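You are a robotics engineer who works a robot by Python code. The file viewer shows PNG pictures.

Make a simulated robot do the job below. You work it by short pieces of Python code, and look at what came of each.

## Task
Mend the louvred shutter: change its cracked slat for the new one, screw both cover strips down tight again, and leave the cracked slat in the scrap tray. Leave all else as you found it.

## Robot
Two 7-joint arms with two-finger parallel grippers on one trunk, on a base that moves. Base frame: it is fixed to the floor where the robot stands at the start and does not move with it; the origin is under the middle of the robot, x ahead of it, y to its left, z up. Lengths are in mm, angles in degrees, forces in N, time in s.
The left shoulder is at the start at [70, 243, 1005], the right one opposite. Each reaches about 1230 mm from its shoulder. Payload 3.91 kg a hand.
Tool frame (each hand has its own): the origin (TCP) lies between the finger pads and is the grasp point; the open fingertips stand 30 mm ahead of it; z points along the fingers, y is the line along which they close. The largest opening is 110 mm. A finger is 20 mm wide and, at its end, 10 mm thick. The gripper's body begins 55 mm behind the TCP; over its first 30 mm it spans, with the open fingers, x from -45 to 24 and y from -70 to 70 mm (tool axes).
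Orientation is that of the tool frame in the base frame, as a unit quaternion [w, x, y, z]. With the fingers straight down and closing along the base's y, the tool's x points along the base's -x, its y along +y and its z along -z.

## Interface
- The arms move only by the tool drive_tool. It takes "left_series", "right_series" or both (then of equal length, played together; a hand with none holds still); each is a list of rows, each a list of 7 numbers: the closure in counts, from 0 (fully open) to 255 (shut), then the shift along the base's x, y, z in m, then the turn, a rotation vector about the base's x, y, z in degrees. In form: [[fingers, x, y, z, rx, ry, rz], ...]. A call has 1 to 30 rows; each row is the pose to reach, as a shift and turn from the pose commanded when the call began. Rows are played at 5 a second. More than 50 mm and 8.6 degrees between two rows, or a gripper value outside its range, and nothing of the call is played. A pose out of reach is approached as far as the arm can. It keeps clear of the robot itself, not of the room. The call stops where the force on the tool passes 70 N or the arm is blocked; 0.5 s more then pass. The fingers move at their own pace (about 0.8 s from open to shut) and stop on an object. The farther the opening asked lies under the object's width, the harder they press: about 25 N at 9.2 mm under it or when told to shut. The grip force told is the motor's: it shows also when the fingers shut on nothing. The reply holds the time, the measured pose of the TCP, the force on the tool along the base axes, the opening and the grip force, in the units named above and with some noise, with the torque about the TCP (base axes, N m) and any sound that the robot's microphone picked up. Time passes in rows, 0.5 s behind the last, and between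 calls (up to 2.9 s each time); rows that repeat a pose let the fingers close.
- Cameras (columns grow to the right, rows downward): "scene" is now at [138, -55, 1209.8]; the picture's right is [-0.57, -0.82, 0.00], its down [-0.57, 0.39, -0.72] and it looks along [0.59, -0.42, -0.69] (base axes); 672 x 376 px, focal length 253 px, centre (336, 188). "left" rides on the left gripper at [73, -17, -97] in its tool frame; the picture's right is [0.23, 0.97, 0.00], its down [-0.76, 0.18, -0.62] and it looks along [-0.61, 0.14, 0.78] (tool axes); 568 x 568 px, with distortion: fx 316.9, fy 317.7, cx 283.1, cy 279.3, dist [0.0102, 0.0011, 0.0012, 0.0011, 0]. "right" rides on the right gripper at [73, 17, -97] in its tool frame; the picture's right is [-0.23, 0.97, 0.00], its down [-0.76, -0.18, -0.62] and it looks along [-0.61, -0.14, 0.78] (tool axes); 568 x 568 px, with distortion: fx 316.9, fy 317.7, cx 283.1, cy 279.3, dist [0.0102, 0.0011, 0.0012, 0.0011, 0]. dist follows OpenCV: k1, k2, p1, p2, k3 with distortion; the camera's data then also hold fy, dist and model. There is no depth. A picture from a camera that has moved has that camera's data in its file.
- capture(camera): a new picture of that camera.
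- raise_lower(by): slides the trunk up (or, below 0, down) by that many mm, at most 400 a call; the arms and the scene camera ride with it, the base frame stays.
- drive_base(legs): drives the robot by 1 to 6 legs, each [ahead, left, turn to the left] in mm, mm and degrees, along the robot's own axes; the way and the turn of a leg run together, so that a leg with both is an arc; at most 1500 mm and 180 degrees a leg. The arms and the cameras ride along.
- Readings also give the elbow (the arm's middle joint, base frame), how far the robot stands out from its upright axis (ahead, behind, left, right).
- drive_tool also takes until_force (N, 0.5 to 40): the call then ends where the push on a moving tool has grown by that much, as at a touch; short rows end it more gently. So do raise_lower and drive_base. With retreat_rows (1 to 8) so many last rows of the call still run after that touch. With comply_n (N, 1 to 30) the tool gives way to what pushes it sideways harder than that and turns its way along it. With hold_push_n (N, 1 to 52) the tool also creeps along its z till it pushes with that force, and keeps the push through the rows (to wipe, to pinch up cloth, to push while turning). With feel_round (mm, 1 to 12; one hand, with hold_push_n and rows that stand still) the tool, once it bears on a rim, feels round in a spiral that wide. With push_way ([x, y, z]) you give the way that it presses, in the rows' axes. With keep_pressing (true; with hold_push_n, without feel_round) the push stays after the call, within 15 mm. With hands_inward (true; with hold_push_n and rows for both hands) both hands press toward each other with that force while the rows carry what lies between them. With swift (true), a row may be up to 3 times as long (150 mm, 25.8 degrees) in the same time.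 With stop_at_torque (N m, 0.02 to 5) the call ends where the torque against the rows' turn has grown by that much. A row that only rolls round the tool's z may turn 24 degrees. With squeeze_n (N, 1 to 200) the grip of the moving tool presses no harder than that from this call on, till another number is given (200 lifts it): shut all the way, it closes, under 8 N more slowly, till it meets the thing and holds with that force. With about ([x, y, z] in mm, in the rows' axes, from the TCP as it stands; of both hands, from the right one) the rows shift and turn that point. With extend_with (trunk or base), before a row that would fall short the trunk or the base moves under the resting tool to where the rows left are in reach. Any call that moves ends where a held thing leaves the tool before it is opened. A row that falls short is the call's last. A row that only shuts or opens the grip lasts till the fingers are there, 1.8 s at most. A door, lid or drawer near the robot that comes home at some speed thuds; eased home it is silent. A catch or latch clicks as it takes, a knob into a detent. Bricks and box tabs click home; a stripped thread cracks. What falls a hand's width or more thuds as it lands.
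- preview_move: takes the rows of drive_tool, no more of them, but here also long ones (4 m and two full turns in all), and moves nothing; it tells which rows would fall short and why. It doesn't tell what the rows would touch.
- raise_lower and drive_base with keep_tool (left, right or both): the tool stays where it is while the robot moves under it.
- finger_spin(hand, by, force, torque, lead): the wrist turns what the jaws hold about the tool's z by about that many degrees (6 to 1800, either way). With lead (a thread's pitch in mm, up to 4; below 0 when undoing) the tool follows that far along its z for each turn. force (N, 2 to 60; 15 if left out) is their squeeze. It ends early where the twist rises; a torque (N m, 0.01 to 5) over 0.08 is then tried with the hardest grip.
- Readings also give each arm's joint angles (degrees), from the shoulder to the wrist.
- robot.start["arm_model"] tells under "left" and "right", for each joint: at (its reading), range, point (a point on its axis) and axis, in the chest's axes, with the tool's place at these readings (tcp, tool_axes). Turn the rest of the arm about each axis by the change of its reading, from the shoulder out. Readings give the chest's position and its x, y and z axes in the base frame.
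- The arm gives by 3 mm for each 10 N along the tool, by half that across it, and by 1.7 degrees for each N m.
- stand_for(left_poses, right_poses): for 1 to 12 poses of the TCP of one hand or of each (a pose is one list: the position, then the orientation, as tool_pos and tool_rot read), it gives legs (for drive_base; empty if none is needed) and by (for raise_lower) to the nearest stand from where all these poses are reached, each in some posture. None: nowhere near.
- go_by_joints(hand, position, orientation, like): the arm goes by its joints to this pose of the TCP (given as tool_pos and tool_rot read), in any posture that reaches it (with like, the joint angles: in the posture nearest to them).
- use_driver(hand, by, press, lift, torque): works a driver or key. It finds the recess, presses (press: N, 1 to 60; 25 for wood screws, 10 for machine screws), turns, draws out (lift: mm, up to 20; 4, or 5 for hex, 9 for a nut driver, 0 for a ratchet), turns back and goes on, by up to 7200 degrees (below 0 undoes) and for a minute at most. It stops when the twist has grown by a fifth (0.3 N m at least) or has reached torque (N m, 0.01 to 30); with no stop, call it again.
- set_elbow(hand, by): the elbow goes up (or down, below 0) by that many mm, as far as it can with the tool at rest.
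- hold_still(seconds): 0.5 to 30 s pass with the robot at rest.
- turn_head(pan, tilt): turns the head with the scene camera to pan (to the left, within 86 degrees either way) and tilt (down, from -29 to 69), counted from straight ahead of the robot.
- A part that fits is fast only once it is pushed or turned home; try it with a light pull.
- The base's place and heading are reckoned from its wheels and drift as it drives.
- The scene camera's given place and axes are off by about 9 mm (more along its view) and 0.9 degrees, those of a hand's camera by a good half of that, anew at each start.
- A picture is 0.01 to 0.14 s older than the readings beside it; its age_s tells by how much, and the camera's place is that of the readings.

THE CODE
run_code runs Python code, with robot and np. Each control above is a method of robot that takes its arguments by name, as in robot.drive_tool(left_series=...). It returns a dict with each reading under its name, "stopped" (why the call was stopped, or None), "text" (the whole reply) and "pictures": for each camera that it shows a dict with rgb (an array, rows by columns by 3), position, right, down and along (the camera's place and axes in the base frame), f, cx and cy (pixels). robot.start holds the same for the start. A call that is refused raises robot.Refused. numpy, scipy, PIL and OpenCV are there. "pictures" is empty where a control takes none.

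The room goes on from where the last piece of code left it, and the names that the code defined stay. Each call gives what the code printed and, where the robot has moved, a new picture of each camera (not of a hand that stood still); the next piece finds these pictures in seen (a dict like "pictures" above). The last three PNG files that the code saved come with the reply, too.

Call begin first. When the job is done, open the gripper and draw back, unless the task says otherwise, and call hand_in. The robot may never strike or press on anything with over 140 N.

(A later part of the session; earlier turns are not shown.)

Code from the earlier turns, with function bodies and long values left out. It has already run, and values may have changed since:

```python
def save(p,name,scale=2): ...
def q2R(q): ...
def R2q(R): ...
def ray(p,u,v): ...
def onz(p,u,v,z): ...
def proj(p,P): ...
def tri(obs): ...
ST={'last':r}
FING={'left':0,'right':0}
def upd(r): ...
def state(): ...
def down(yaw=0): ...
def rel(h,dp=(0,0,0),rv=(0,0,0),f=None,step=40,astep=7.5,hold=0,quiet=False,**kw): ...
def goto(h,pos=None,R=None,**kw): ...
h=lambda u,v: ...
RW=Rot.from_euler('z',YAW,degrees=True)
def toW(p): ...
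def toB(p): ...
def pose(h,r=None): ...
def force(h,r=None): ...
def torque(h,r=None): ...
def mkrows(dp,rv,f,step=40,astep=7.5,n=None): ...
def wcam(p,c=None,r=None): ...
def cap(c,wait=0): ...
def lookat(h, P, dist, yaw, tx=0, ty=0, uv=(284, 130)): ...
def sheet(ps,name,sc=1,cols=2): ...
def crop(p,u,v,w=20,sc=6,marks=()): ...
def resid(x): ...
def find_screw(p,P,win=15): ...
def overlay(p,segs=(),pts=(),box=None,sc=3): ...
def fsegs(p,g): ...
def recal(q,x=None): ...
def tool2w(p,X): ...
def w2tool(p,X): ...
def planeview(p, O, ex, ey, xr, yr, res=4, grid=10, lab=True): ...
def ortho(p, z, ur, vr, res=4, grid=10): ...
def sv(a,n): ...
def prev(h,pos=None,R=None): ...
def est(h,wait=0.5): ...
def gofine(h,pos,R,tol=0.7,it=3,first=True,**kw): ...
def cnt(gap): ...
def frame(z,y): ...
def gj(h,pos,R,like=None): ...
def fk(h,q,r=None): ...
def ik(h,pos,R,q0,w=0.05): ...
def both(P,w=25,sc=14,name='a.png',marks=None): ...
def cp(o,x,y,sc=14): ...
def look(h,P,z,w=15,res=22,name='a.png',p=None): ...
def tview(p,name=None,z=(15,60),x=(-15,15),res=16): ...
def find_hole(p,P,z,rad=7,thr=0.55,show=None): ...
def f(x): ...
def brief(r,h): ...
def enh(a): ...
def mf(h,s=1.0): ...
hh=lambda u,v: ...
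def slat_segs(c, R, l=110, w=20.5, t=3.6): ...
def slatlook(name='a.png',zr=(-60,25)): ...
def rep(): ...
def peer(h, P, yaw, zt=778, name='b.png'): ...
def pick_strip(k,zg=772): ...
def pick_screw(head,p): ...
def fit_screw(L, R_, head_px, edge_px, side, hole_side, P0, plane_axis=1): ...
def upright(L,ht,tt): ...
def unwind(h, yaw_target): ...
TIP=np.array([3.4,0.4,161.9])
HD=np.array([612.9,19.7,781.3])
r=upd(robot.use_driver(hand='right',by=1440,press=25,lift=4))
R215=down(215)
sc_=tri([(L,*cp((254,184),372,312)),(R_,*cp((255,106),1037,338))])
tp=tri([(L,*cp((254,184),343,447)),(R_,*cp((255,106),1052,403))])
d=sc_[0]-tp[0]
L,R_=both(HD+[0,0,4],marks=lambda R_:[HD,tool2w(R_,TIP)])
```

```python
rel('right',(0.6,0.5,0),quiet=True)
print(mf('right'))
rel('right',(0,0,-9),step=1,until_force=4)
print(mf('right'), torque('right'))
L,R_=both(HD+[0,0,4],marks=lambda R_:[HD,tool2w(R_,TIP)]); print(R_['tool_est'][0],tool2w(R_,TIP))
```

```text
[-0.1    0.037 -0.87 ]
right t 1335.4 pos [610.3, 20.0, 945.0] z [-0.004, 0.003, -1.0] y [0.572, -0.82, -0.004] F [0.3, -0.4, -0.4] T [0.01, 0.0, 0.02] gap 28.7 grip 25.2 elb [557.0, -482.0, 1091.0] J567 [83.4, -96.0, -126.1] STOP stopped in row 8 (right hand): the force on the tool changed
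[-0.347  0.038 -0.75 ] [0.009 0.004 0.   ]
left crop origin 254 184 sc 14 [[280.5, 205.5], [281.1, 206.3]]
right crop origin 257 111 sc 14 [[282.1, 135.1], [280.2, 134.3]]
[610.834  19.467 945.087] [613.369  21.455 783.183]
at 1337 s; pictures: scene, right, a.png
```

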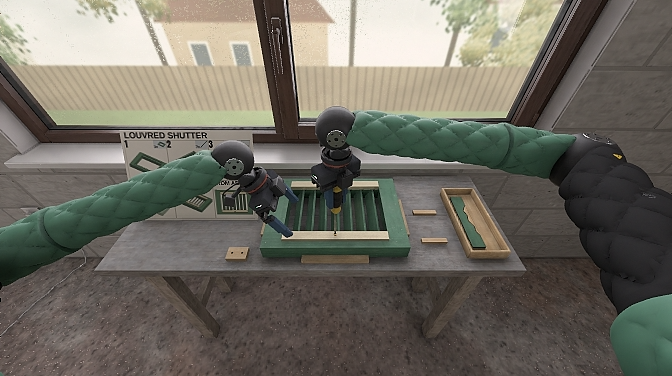

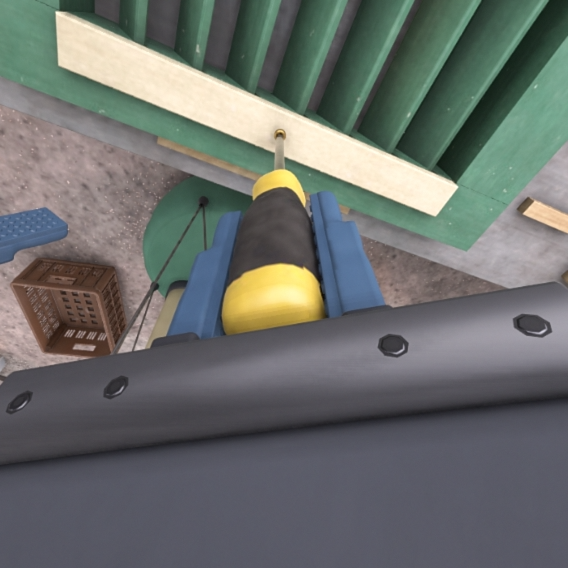

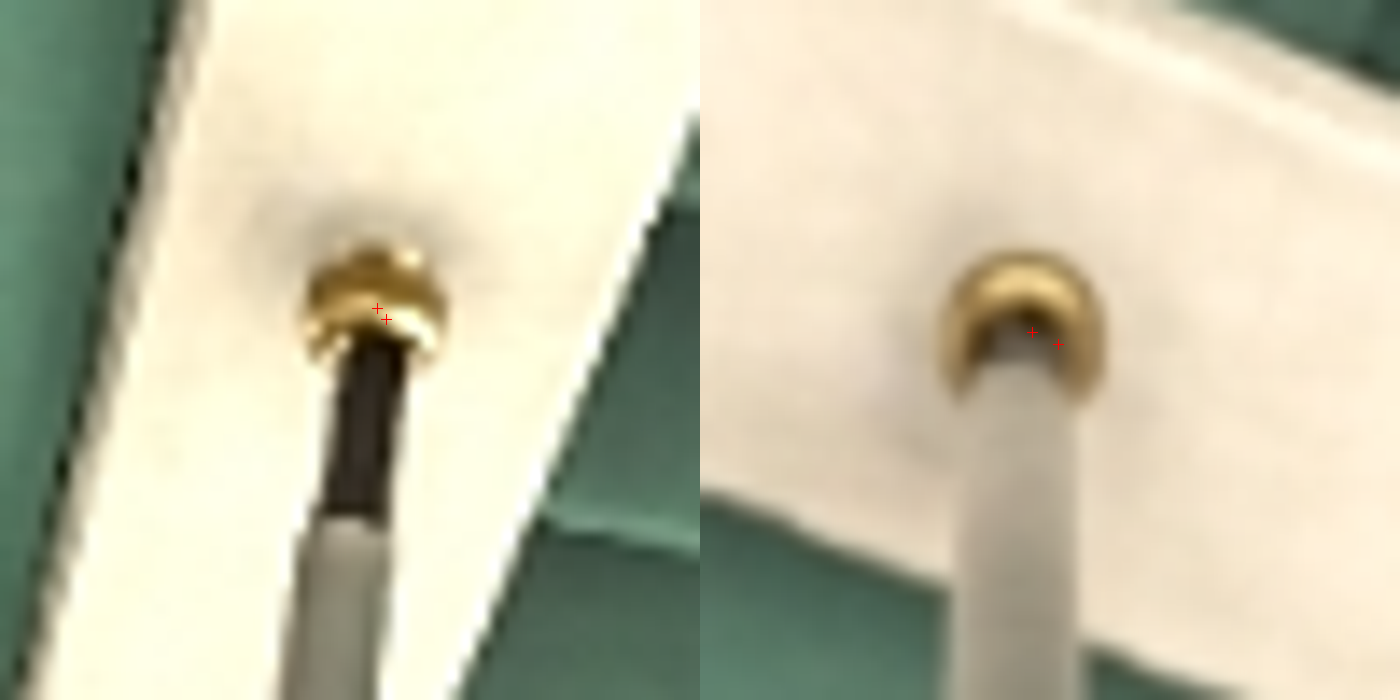

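```python
def yawof(h='right'):
    M=pose(h)[1].as_matrix(); return np.degrees(np.arctan2(-M[1,0],-M[0,0]))
def turn(deg,push,tq=0.35,astep=5,pre=3,post=2):
    p,R=pose('right'); ab=RW.apply(R.apply(TIP)).tolist()
    n=int(np.ceil(abs(deg)/astep)) if deg else 0
    rows=[[255,0,0,0,0,0,0]]*pre+[[255,0,0,0,0,0,deg*(i+1)/n] for i in range(n)]
    rows+=[rows[-1]]*post
    kw=dict(stop_at_torque=tq) if deg else {}
    r=upd(robot.drive_tool(right_series=rows,about=ab,hold_push_n=push,push_way=[0,0,-1],**kw)); brief(r,'right')
    p,R=pose('right'); print('  yaw',round(yawof(),1),'tip',(p+R.apply(TIP)).round(1),'meanF',r.get('right_mean force'))
    return r
print(FING)
turn(0,8,pre=6)
turn(-60,8)
L,R_=both(HD+[0,0,4],marks=lambda R_:[HD,tool2w(R_,TIP)]); print(R_['tool_est'][0],tool2w(R_,TIP))
```

```text
{'left': 0, 'right': 255}
right t 1338.8 pos [610.1, 19.9, 944.7] z [-0.004, -0.002, -1.0] y [0.572, -0.82, -0.0] F [-0.8, -0.6, 8.9] T [-0.1, 0.06, 0.0] gap 28.7 grip 24.8 elb [554.0, -479.0, 1092.0] J567 [83.3, -96.0, -126.2] 
  yaw -145.1 tip [612.6  21.2 782.8] meanF [-1.14, -0.76, 6.47]
right t 1342.4 pos [608.5, 21.8, 945.1] z [0.004, -0.002, -1.0] y [-0.422, -0.907, 0.0] F [0.3, -0.3, 7.1] T [-0.09, -0.01, 0.0] gap 28.7 grip 25.2 elb [554.0, -475.0, 1071.0] J567 [81.6, -98.7, -66.2] 
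  yaw 155.0 tip [612.1  19.7 783.2] meanF [-1.2, -0.24, 7.15]
left crop origin 255 184 sc 14 [[280.5, 205.5], [280.9, 206.5]]
right crop origin 256 110 sc 14 [[281.1, 133.7], [280.2, 134.3]]
[609.789  22.564 944.53 ] [613.238  20.259 782.647]
at 1343 s; pictures: scene, right, a.png
```

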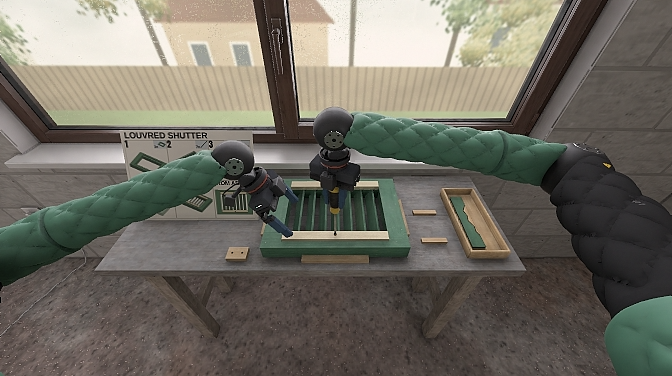

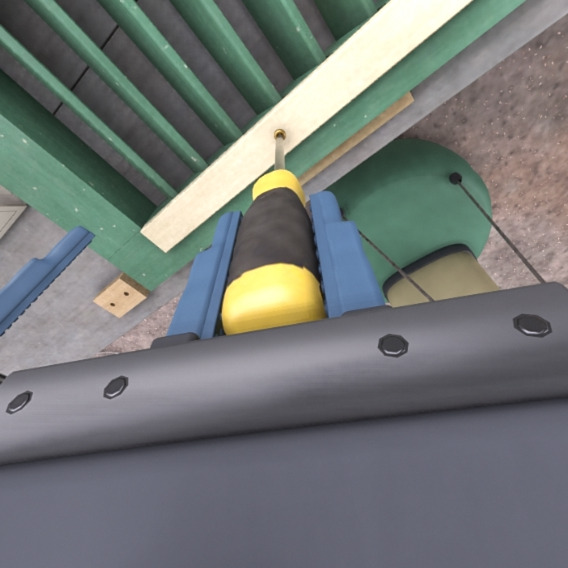

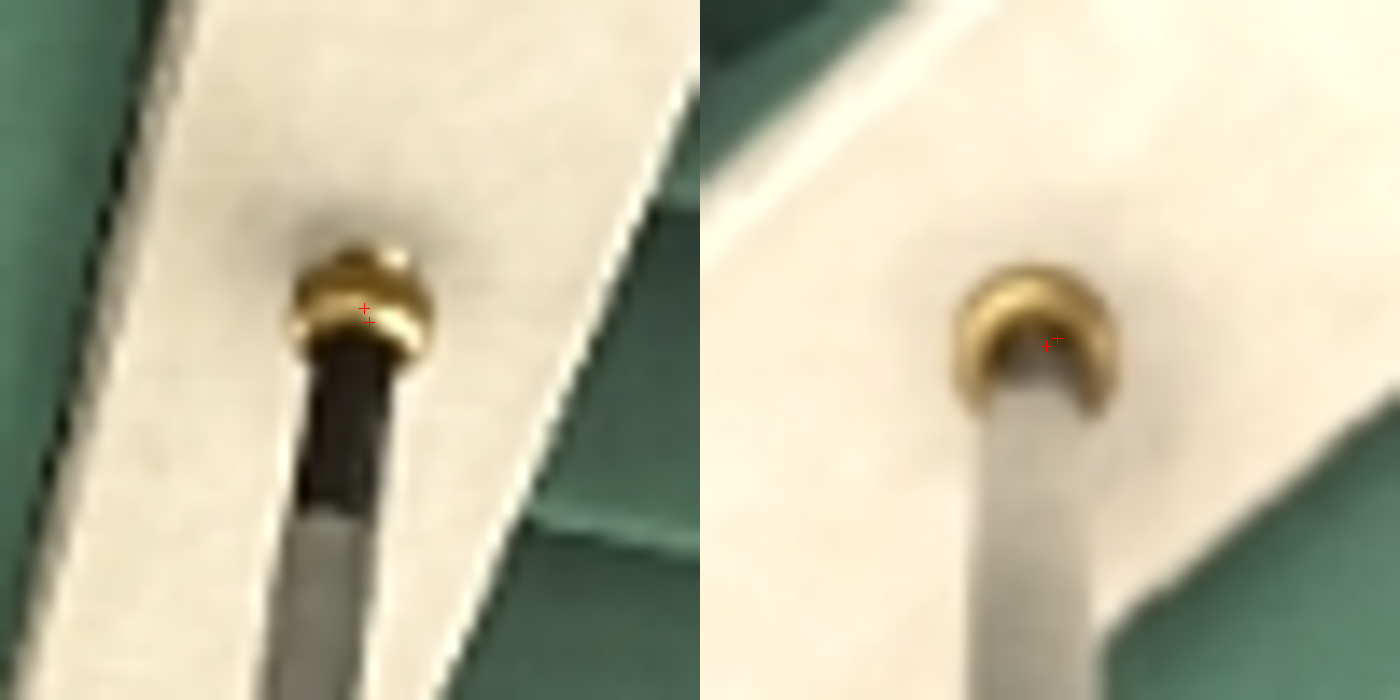

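```python
def look(P=None,name='a.png'):
    global L,R_
    P=HD if P is None else P
    L,R_=both(P+[0,0,4],name=name,marks=lambda R_:[P,tool2w(R_,TIP)]); print('tool',R_['tool_est'][0].round(1),'tip',tool2w(R_,TIP).round(1))
turn(-60,15); look(name='b.png')
turn(-60,15); look(name='c.png')
```

```text
right t 1346.7 pos [613.9, 23.0, 942.3] z [-0.011, -0.003, -1.0] y [-0.996, -0.09, 0.011] F [-0.4, 0.1, 13.3] T [-0.05, 0.3, 0.0] gap 28.7 grip 25.1 elb [552.0, -467.0, 1043.0] J567 [80.4, -101.9, -7.5] 
  yaw 95.2 tip [612.   19.2 780.4] meanF [-1.65, -0.07, 13.0]
left crop origin 255 184 sc 14 [[280.6, 205.5], [280.1, 205.1]]
right crop origin 254 110 sc 14 [[279.5, 134.5], [280.2, 134.3]]
tool [614.3  24.  942.9] tip [612.4  19.7 781. ]
right t 1350.9 pos [614.9, 20.2, 943.0] z [-0.005, 0.002, -1.0] y [-0.579, 0.816, 0.004] F [-0.7, 1.2, 13.7] T [0.11, 0.25, 0.02] gap 28.7 grip 24.6 elb [545.0, -459.0, 1010.0] J567 [78.0, -105.3, 51.4] 
  yaw 35.4 tip [611.1  18.9 781.1] meanF [-1.55, 1.19, 14.51]
left crop origin 255 184 sc 14 [[280.7, 205.4], [279.1, 204.9]]
right crop origin 254 112 sc 14 [[279.9, 136.3], [280.2, 134.3]]
tool [615.2  20.8 942.8] tip [611.5  19.4 781. ]
at 1351 s; pictures: scene, right, b.png, c.png
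```

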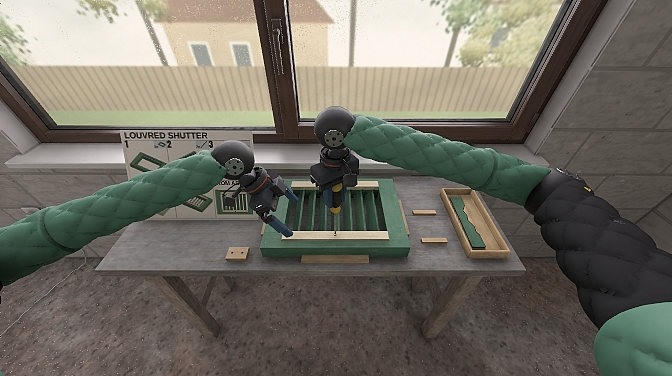

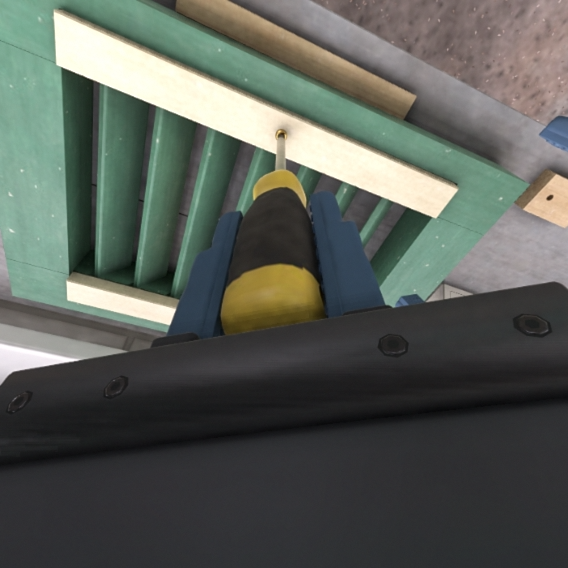

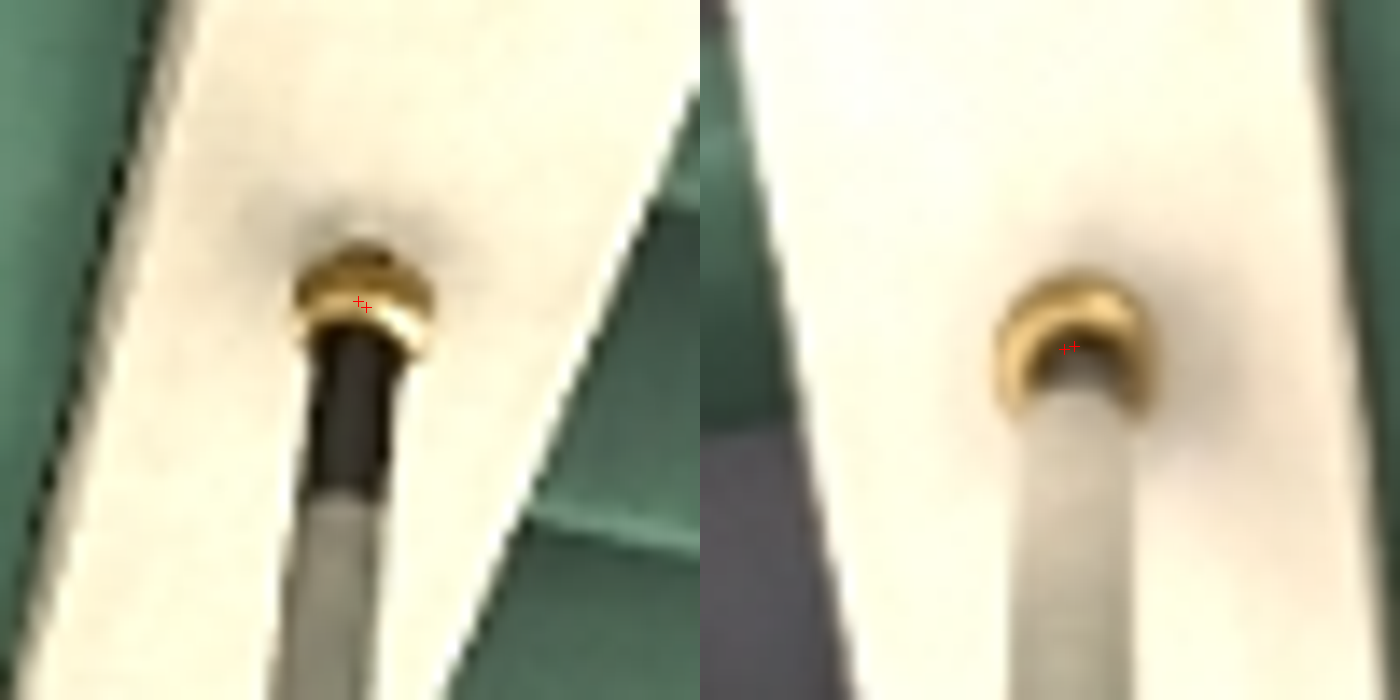

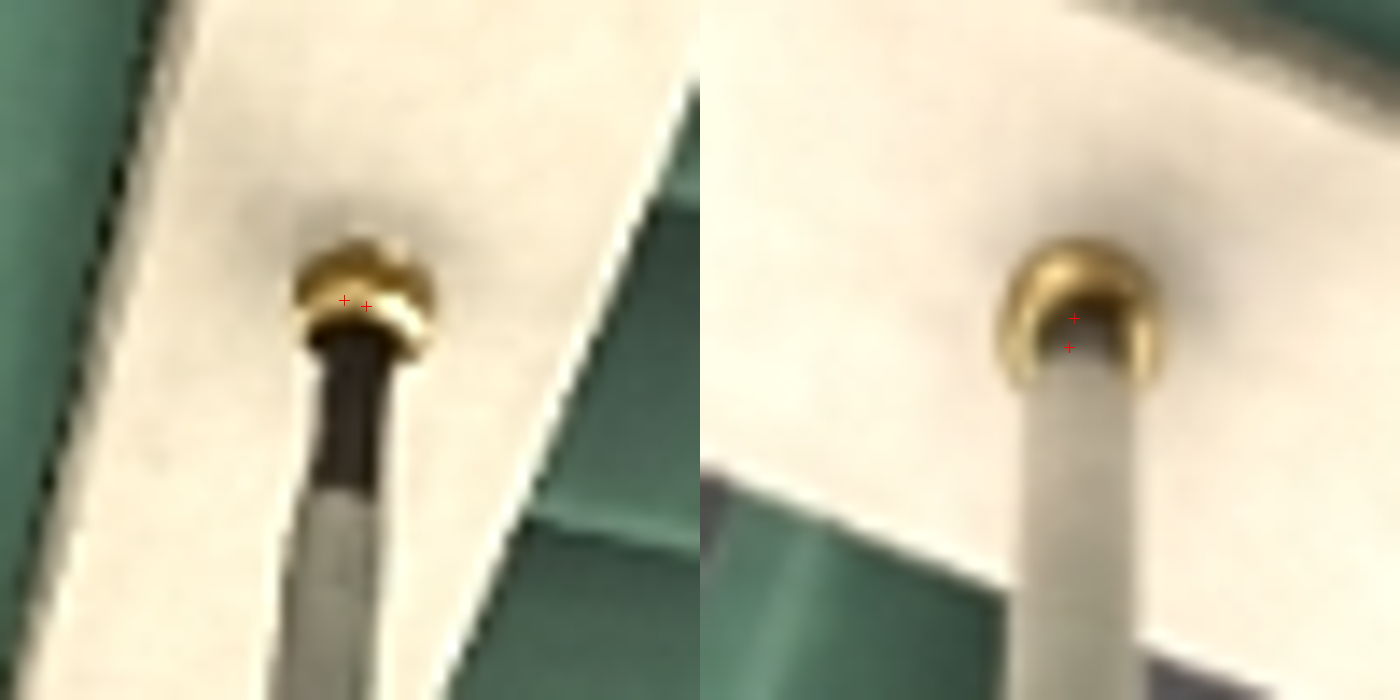

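```python
turn(-85,15); look(name='c.png')
```

```text
right t 1355.9 pos [615.4, 15.9, 942.2] z [-0.005, 0.005, -1.0] y [0.764, 0.646, -0.0] F [-0.2, 0.9, 13.3] T [0.12, 0.1, 0.04] gap 28.7 grip 25.1 elb [531.0, -449.0, 959.0] J567 [74.1, -111.7, 134.4] 
  yaw -49.8 tip [612.8  19.6 780.3] meanF [-0.07, 0.53, 13.27]
left crop origin 255 184 sc 14 [[280.6, 205.4], [280.9, 203.8]]
right crop origin 254 111 sc 14 [[280.0, 135.4], [280.2, 134.3]]
tool [615.6  16.3 941.8] tip [612.9  20.2 779.9]
at 1356 s; pictures: scene, right, c.png
```

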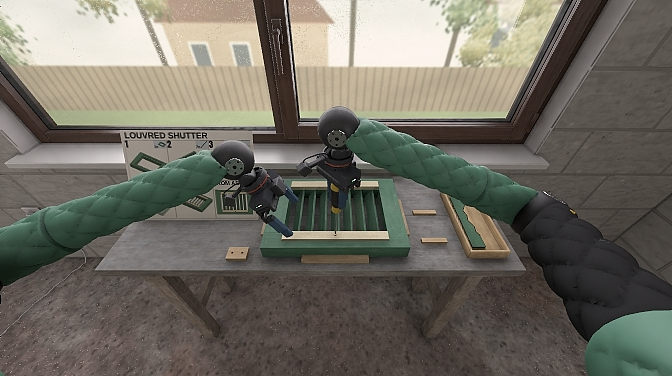

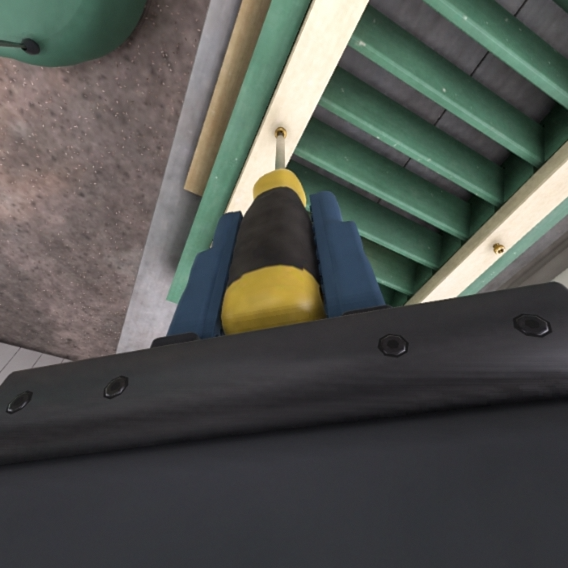

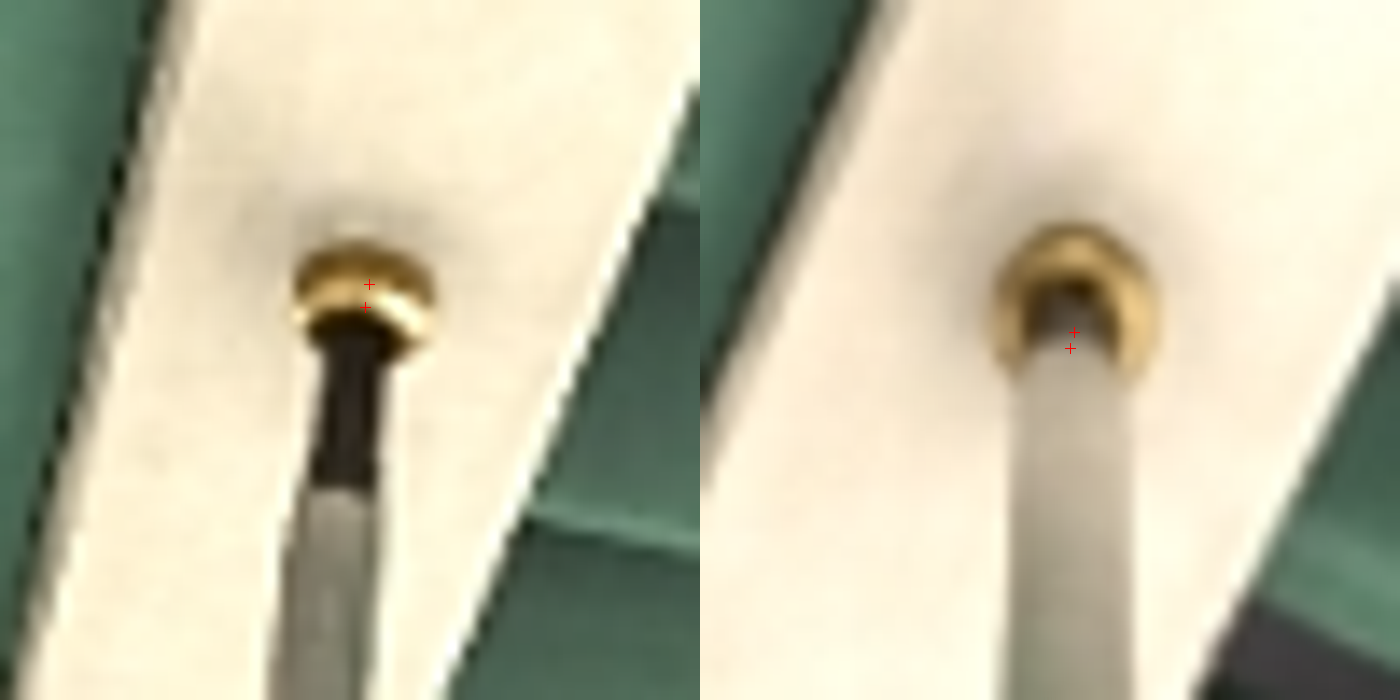

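```python
def back(deg=270,lift=7):
    rel('right',(0,0,lift+4),step=4,quiet=True)
    p,R=pose('right'); ab=RW.apply(R.apply(TIP)).tolist()
    k=int(np.ceil(deg/200))
    for j in range(k):
        p,R=pose('right'); ab=RW.apply(R.apply(TIP)).tolist()
        n=int(np.ceil(deg/k/8.2))
        r=upd(robot.drive_tool(right_series=[[255,0,0,0,0,0,deg/k*(i+1)/n] for i in range(n)],about=ab))
        if r['stopped']: break
    brief(r,'right')
    e=toW(r['right_elbow'])[2]
    if e<1150:
        r=upd(robot.set_elbow(hand='right',by=float(min(1200-e,200)))); brief(r,'right')
back()
look()
```

```text
right t 1365.0 pos [605.8, 14.8, 947.8] z [-0.003, -0.002, -1.0] y [0.641, -0.768, -0.001] F [0.0, 0.5, -0.7] T [0.02, 0.02, 0.0] gap 28.7 grip 25.2 elb [557.0, -483.0, 1116.0] J567 [85.4, -93.2, -130.5] 
right t 1365.9 pos [607.9, 14.9, 947.4] z [-0.004, -0.0, -1.0] y [0.647, -0.762, -0.003] F [0.7, -0.1, -0.4] T [-0.02, 0.0, -0.02] gap 28.7 grip 24.6 elb [559.0, -486.0, 1142.0] J567 [86.4, -90.1, -130.7] 
left crop origin 254 184 sc 14 [[280.5, 205.6], [276.8, 210.3]]
right crop origin 253 104 sc 14 [[279.0, 128.3], [280.2, 134.3]]
tool [608.1  15.8 947.2] tip [610.4  17.3 785.3]
at 1366 s; pictures: scene, right, a.png
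```

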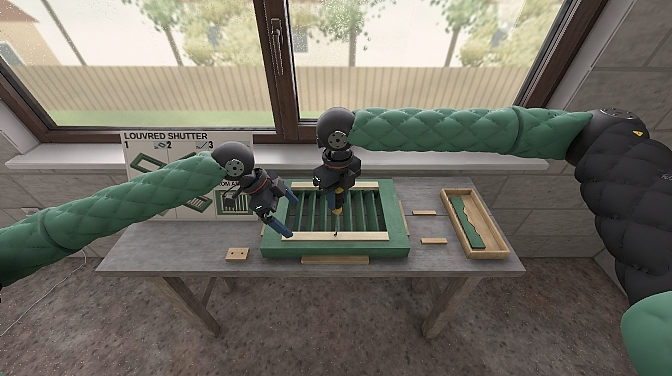

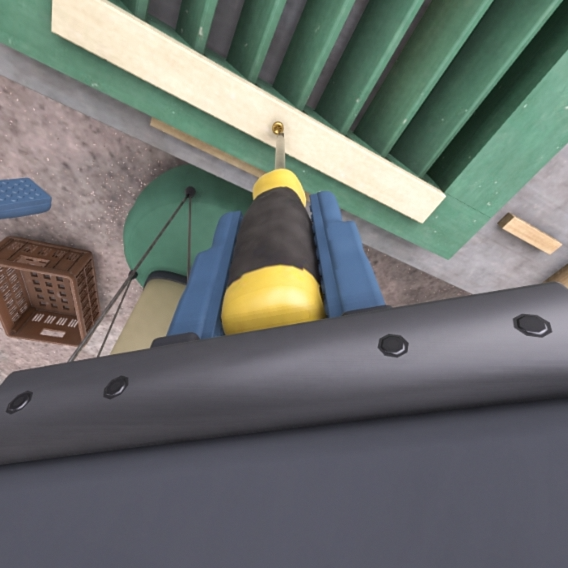

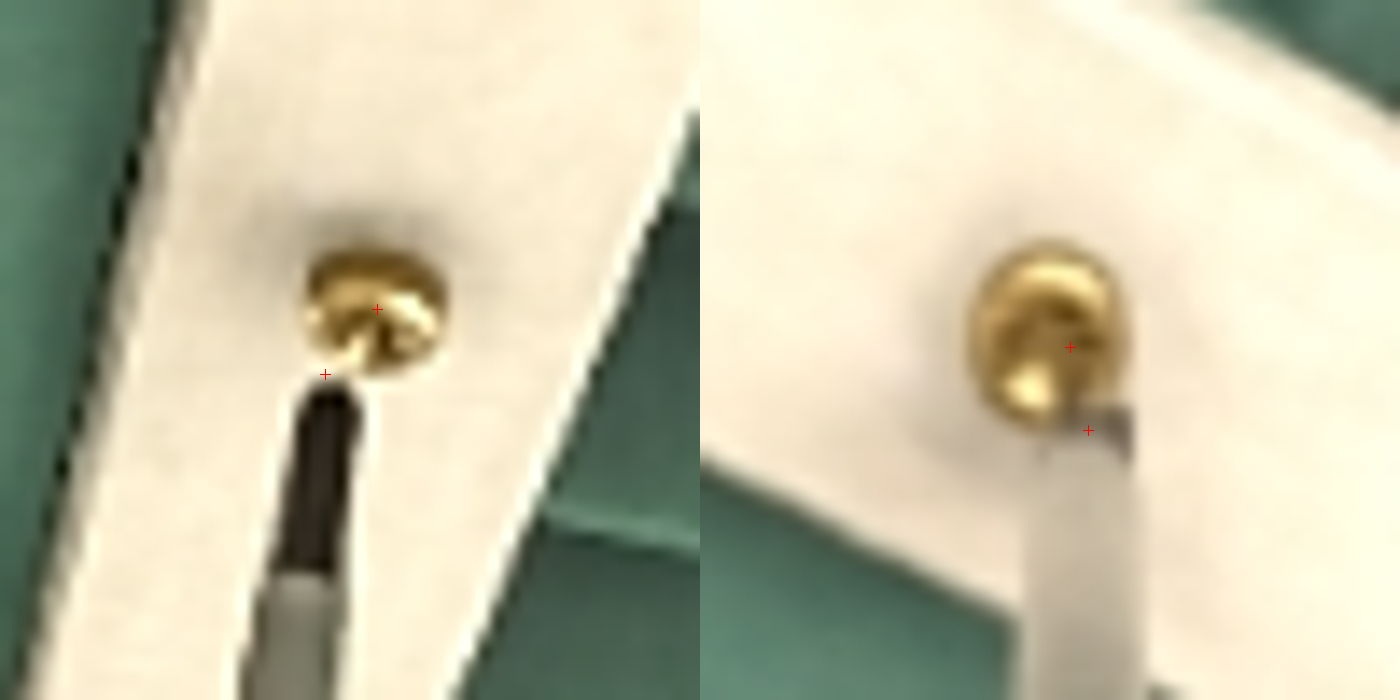

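```python
def aim(oL,oR,hL,hR,tL,tR,dz=0):
    global TIP,HD
    sc_=tri([(L,*cp(oL,*hL)),(R_,*cp(oR,*hR))]); tp=tri([(L,*cp(oL,*tL)),(R_,*cp(oR,*tR))])
    print('head',sc_,'tip',tp,'tip in tool',w2tool(R_,tp[0]).round(2), 'tip px',cp(oR,*tR))
    d=sc_[0]-tp[0]; print('d',d.round(2))
    return d,sc_[0],w2tool(R_,tp[0])
d,h_,t_=aim((254,184),(253,104),(376,305),(1048,335),(332,382),(1095,408))
rel('right',(d[0],d[1],0.5))
look()
```

```text
head (array([612.826,  21.083, 781.876]), [0.22, 0.22]) tip (array([611.294,  17.446, 785.638]), [0.43, 0.43]) tip in tool [  4.12   0.88 161.58] tip px (280.7142857142857, 132.64285714285714)
d [ 1.53  3.64 -3.76]
right t 1366.9 pos [609.3, 17.9, 946.5] z [-0.005, -0.003, -1.0] y [0.647, -0.762, -0.001] F [-0.6, -0.2, -1.4] T [-0.01, 0.01, 0.03] gap 28.7 grip 24.8 elb [559.0, -483.0, 1145.0] J567 [86.4, -90.1, -130.8] 
left crop origin 255 184 sc 14 [[280.6, 205.4], [279.2, 208.5]]
right crop origin 256 108 sc 14 [[281.0, 132.1], [280.2, 134.3]]
tool [609.7  18.4 946.9] tip [612.   20.  784.9]
at 1367 s; pictures: scene, a.png
```

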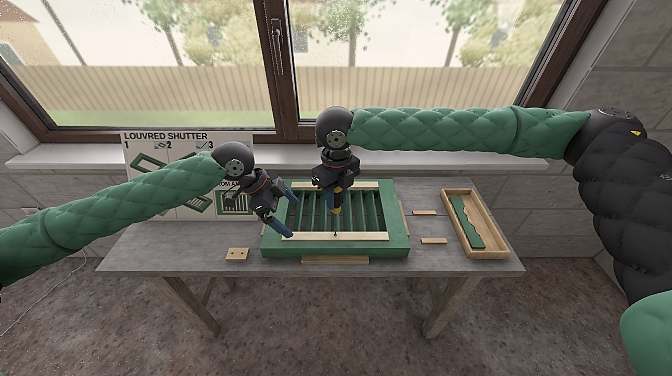

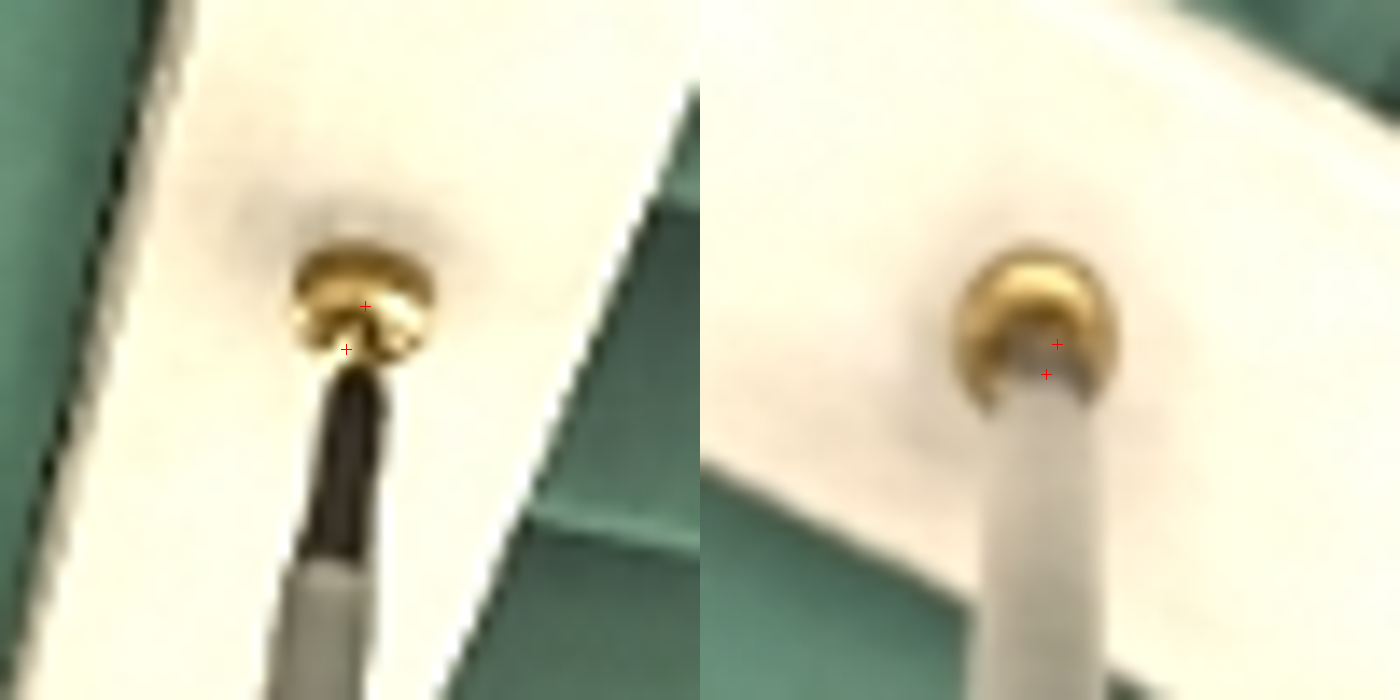

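```python
TIP=np.array([4.1,0.7,161.8])
def turn(deg,push,tq=0.35,astep=5,pre=2,post=3,fix=True):
    p,R=pose('right'); ab=RW.apply(R.apply(TIP)).tolist()
    F=ST['last'].get('right_mean force'); s=np.zeros(3)
    if fix and F is not None and F[2]>3: s[:2]=np.clip(0.7*np.array(F[:2]),-1.5,1.5)/1000
    n=int(np.ceil(abs(deg)/astep)) if deg else 0
    rows=[[255,*s.tolist(),0,0,0]]*pre+[[255,*s.tolist(),0,0,deg*(i+1)/n] for i in range(n)]
    rows+=[rows[-1]]*post
    kw=dict(stop_at_torque=tq) if deg else {}
    r=upd(robot.drive_tool(right_series=rows,about=ab,hold_push_n=push,push_way=[0,0,-1],**kw)); brief(r,'right')
    p,R=pose('right'); print('  yaw',round(yawof(),1),'tip',(p+R.apply(TIP)).round(1),'meanF',r.get('right_mean force'))
    return r
rel('right',(0,0,-8),step=1,until_force=4)
turn(0,10,pre=5)
r=turn(-45,15); look(name='b.png')
if not r['stopped'] and abs(torque('right')[2])<0.15:
    r=turn(-45,20); look(name='c.png')
```

```text
right t 1369.4 pos [609.4, 18.6, 942.3] z [-0.004, -0.0, -1.0] y [0.647, -0.762, -0.003] F [-0.5, -1.0, -0.6] T [-0.0, 0.01, 0.02] gap 28.7 grip 24.9 elb [558.0, -480.0, 1142.0] J567 [86.0, -89.9, -130.7] STOP stopped in row 7 (right hand): the force on the tool changed
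right t 1371.3 pos [609.4, 18.8, 942.2] z [-0.005, -0.003, -1.0] y [0.647, -0.762, -0.001] F [-1.1, -1.0, 11.5] T [-0.06, 0.08, -0.02] gap 28.7 grip 24.8 elb [558.0, -480.0, 1142.0] J567 [85.9, -90.0, -130.8] 
  yaw -139.7 tip [612.1  20.5 780.4] meanF [-0.34, -0.3, 8.63]
right t 1374.3 pos [608.0, 20.9, 943.1] z [0.0, -0.0, -1.0] y [-0.083, -0.997, 0.0] F [-1.1, -0.8, 14.1] T [-0.03, 0.14, 0.0] gap 28.7 grip 25.0 elb [560.0, -480.0, 1128.0] J567 [84.9, -91.4, -85.7] 
  yaw 175.2 tip [612.   19.8 781.3] meanF [-0.83, 0.42, 14.11]
left crop origin 255 184 sc 14 [[280.7, 205.4], [280.7, 204.5]]
right crop origin 255 109 sc 14 [[280.8, 133.1], [280.4, 133.3]]
tool [608.6  21.1 942.4] tip [612.7  20.1 780.6]
right t 1377.9 pos [609.7, 23.5, 941.1] z [-0.0, -0.002, -1.0] y [-0.765, -0.644, 0.002] F [0.0, 0.2, 19.8] T [-0.05, 0.09, -0.01] gap 28.7 grip 24.1 elb [557.0, -476.0, 1109.0] J567 [83.9, -93.4, -40.8] 
  yaw 130.1 tip [611.8  19.6 779.3] meanF [-0.68, 0.23, 19.4]
left crop origin 255 184 sc 14 [[280.8, 205.3], [280.4, 203.6]]
right crop origin 254 109 sc 14 [[279.9, 132.7], [280.4, 133.3]]
tool [610.2  24.  941.8] tip [612.2  20.2 780. ]
at 1378 s; pictures: scene, right, b.png, c.png
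```

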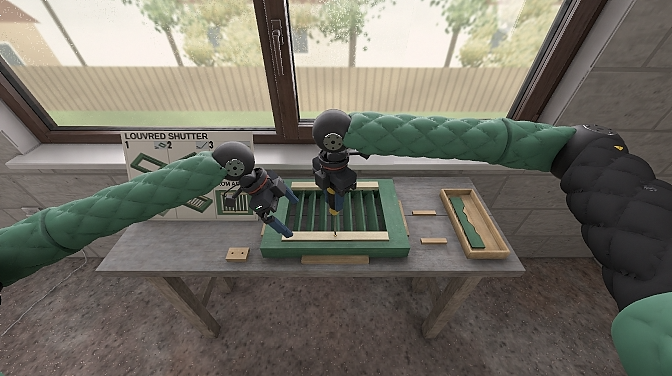

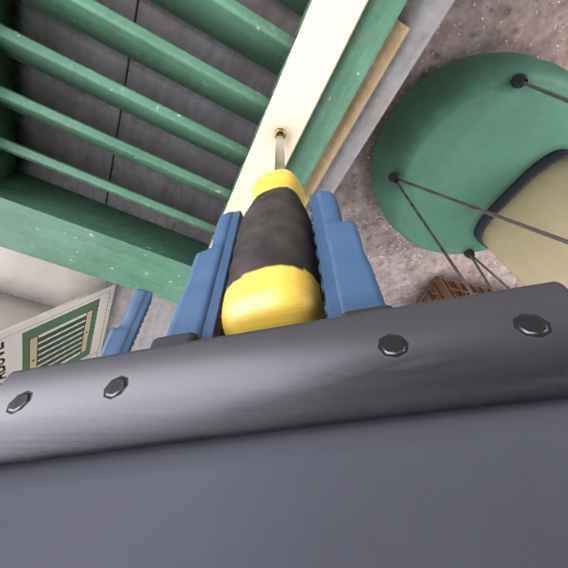

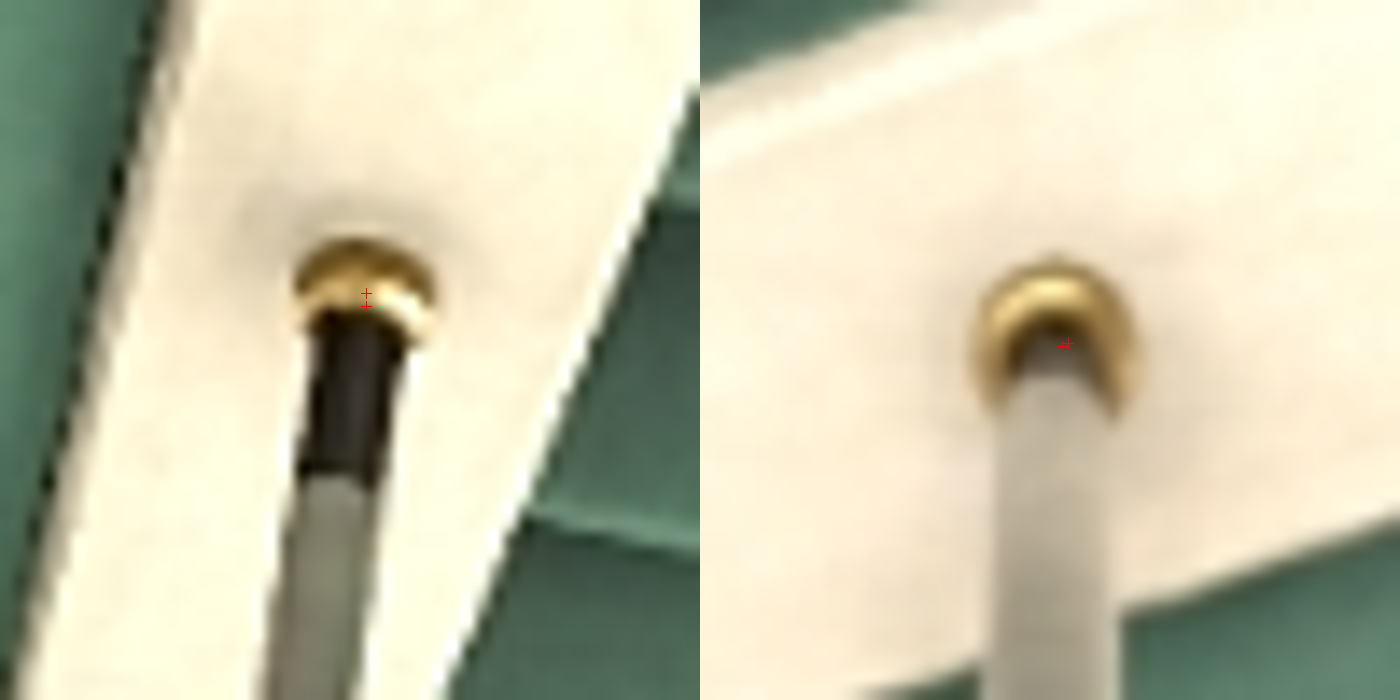

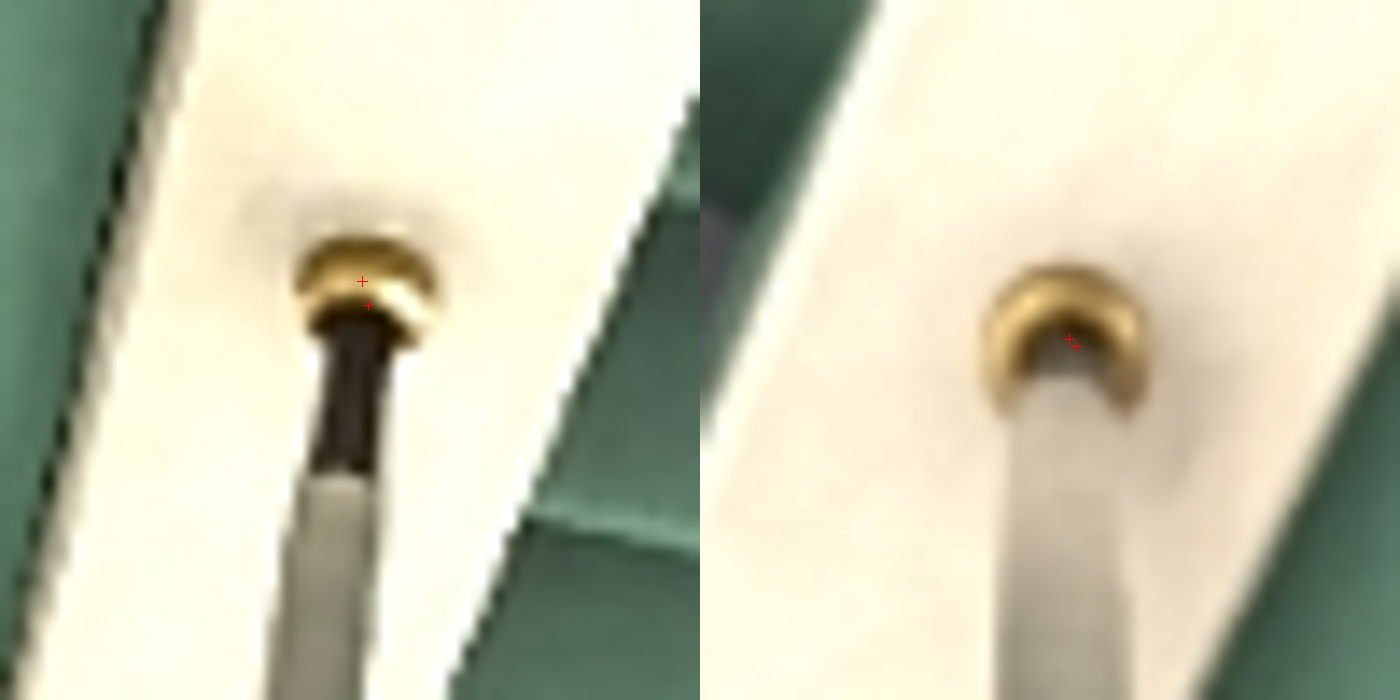

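```python
for i in range(4):
    r=turn(-45,20,tq=0.3,astep=4)
    if r['stopped'] or abs(torque('right')[2])>0.12: break
look(name='c.png')
```

```text
right t 1382.2 pos [612.7, 21.9, 940.9] z [0.002, 0.003, -1.0] y [-0.996, 0.085, -0.002] F [-1.1, 0.0, 19.8] T [0.02, 0.08, 0.01] gap 28.7 grip 25.1 elb [558.0, -474.0, 1094.0] J567 [82.7, -95.1, 3.5] 
  yaw 85.1 tip [612.   18.4 779.1] meanF [-0.19, 0.84, 18.54]
right t 1385.7 pos [616.2, 23.3, 941.2] z [-0.0, -0.007, -1.0] y [-0.646, 0.764, -0.005] F [-0.5, -0.4, 20.2] T [-0.08, 0.07, 0.0] gap 28.7 grip 24.8 elb [555.0, -472.0, 1076.0] J567 [81.7, -97.8, 48.0] 
  yaw 40.2 tip [612.6  20.  779.4] meanF [0.42, 0.3, 19.66]
right t 1389.3 pos [617.7, 20.3, 940.8] z [-0.007, 0.003, -1.0] y [0.086, 0.996, 0.003] F [0.8, -0.2, 18.4] T [-0.01, 0.13, -0.02] gap 28.7 grip 24.8 elb [551.0, -473.0, 1055.0] J567 [80.6, -100.0, 92.1] 
  yaw -4.9 tip [612.6  21.9 779. ] meanF [-0.27, 0.25, 18.27]
right t 1393.0 pos [613.5, 15.9, 941.2] z [0.006, 0.007, -1.0] y [0.762, 0.647, 0.009] F [1.6, -0.0, 20.5] T [0.13, -0.19, 0.03] gap 28.7 grip 25.1 elb [541.0, -470.0, 1031.0] J567 [78.4, -102.5, 136.6] 
  yaw -49.7 tip [612.3  20.6 779.4] meanF [1.58, -0.29, 19.88]
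left crop origin 255 184 sc 14 [[280.5, 205.5], [281.1, 202.5]]
right crop origin 254 112 sc 14 [[279.4, 136.1], [280.4, 133.3]]
tool [614.3  16.6 941. ] tip [612.9  21.4 779.2]
at 1394 s; pictures: scene, right, c.png
```

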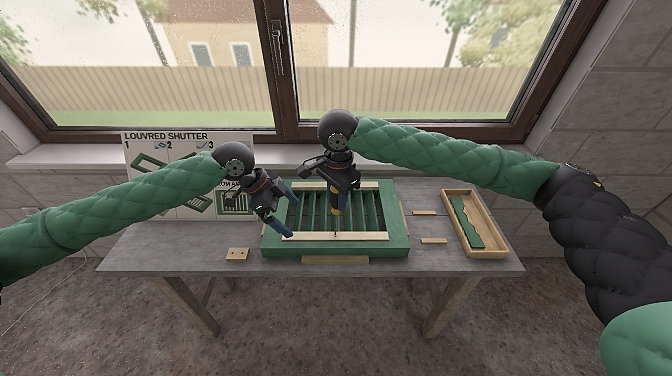

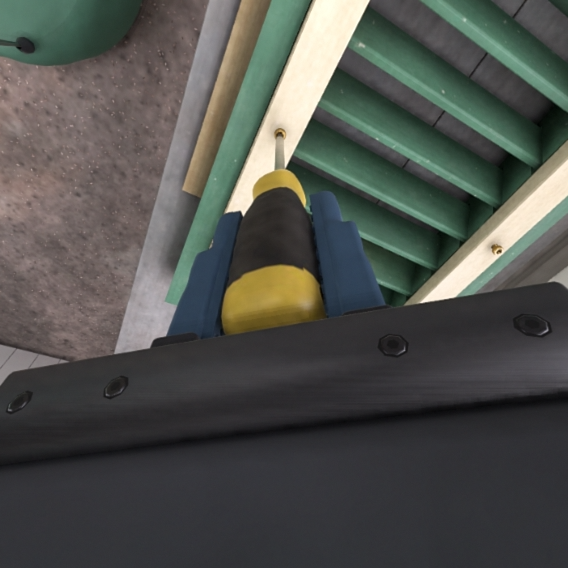

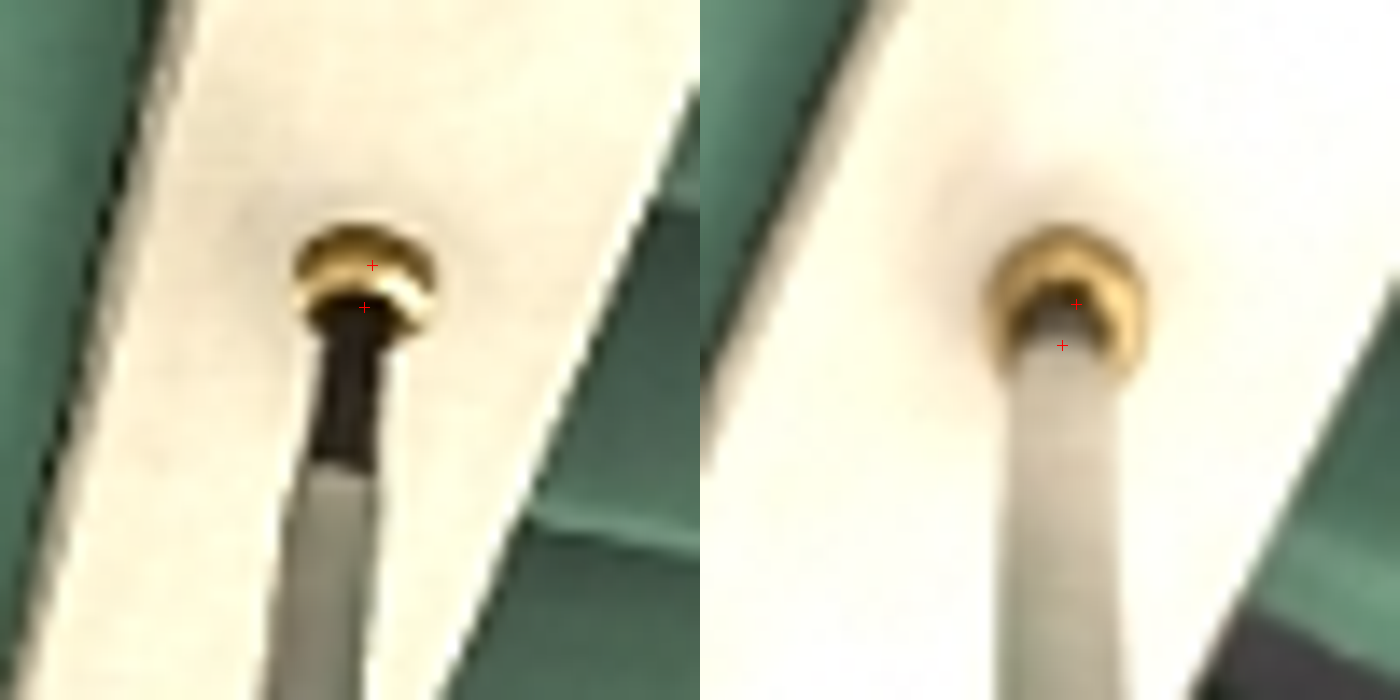

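```python
back()
t,Re=est('right'); tp=t+Re.apply(TIP); print(tp)
rel('right',np.array([612.3,20.2,785.5])-tp,quiet=True)
look()
```

```text
right t 1402.1 pos [605.6, 21.1, 945.0] z [0.002, -0.003, -1.0] y [0.646, -0.764, 0.004] F [0.6, 0.3, -1.0] T [-0.03, -0.0, -0.01] gap 28.7 grip 24.9 elb [555.0, -481.0, 1124.0] J567 [84.7, -92.1, -130.1] 
right t 1403.1 pos [605.9, 20.9, 944.8] z [0.003, -0.001, -1.0] y [0.644, -0.765, 0.002] F [0.5, -0.1, -0.8] T [0.01, 0.0, -0.02] gap 28.7 grip 25.2 elb [562.0, -481.0, 1159.0] J567 [86.7, -88.1, -129.7] 
[610.264  22.572 782.96 ]
left crop origin 254 184 sc 14 [[280.5, 205.5], [277.0, 208.0]]
right crop origin 256 104 sc 14 [[281.0, 128.5], [280.4, 133.3]]
tool [606.2  17.3 945.9] tip [610.2  18.9 784.1]
at 1405 s; pictures: scene, right, a.png
```

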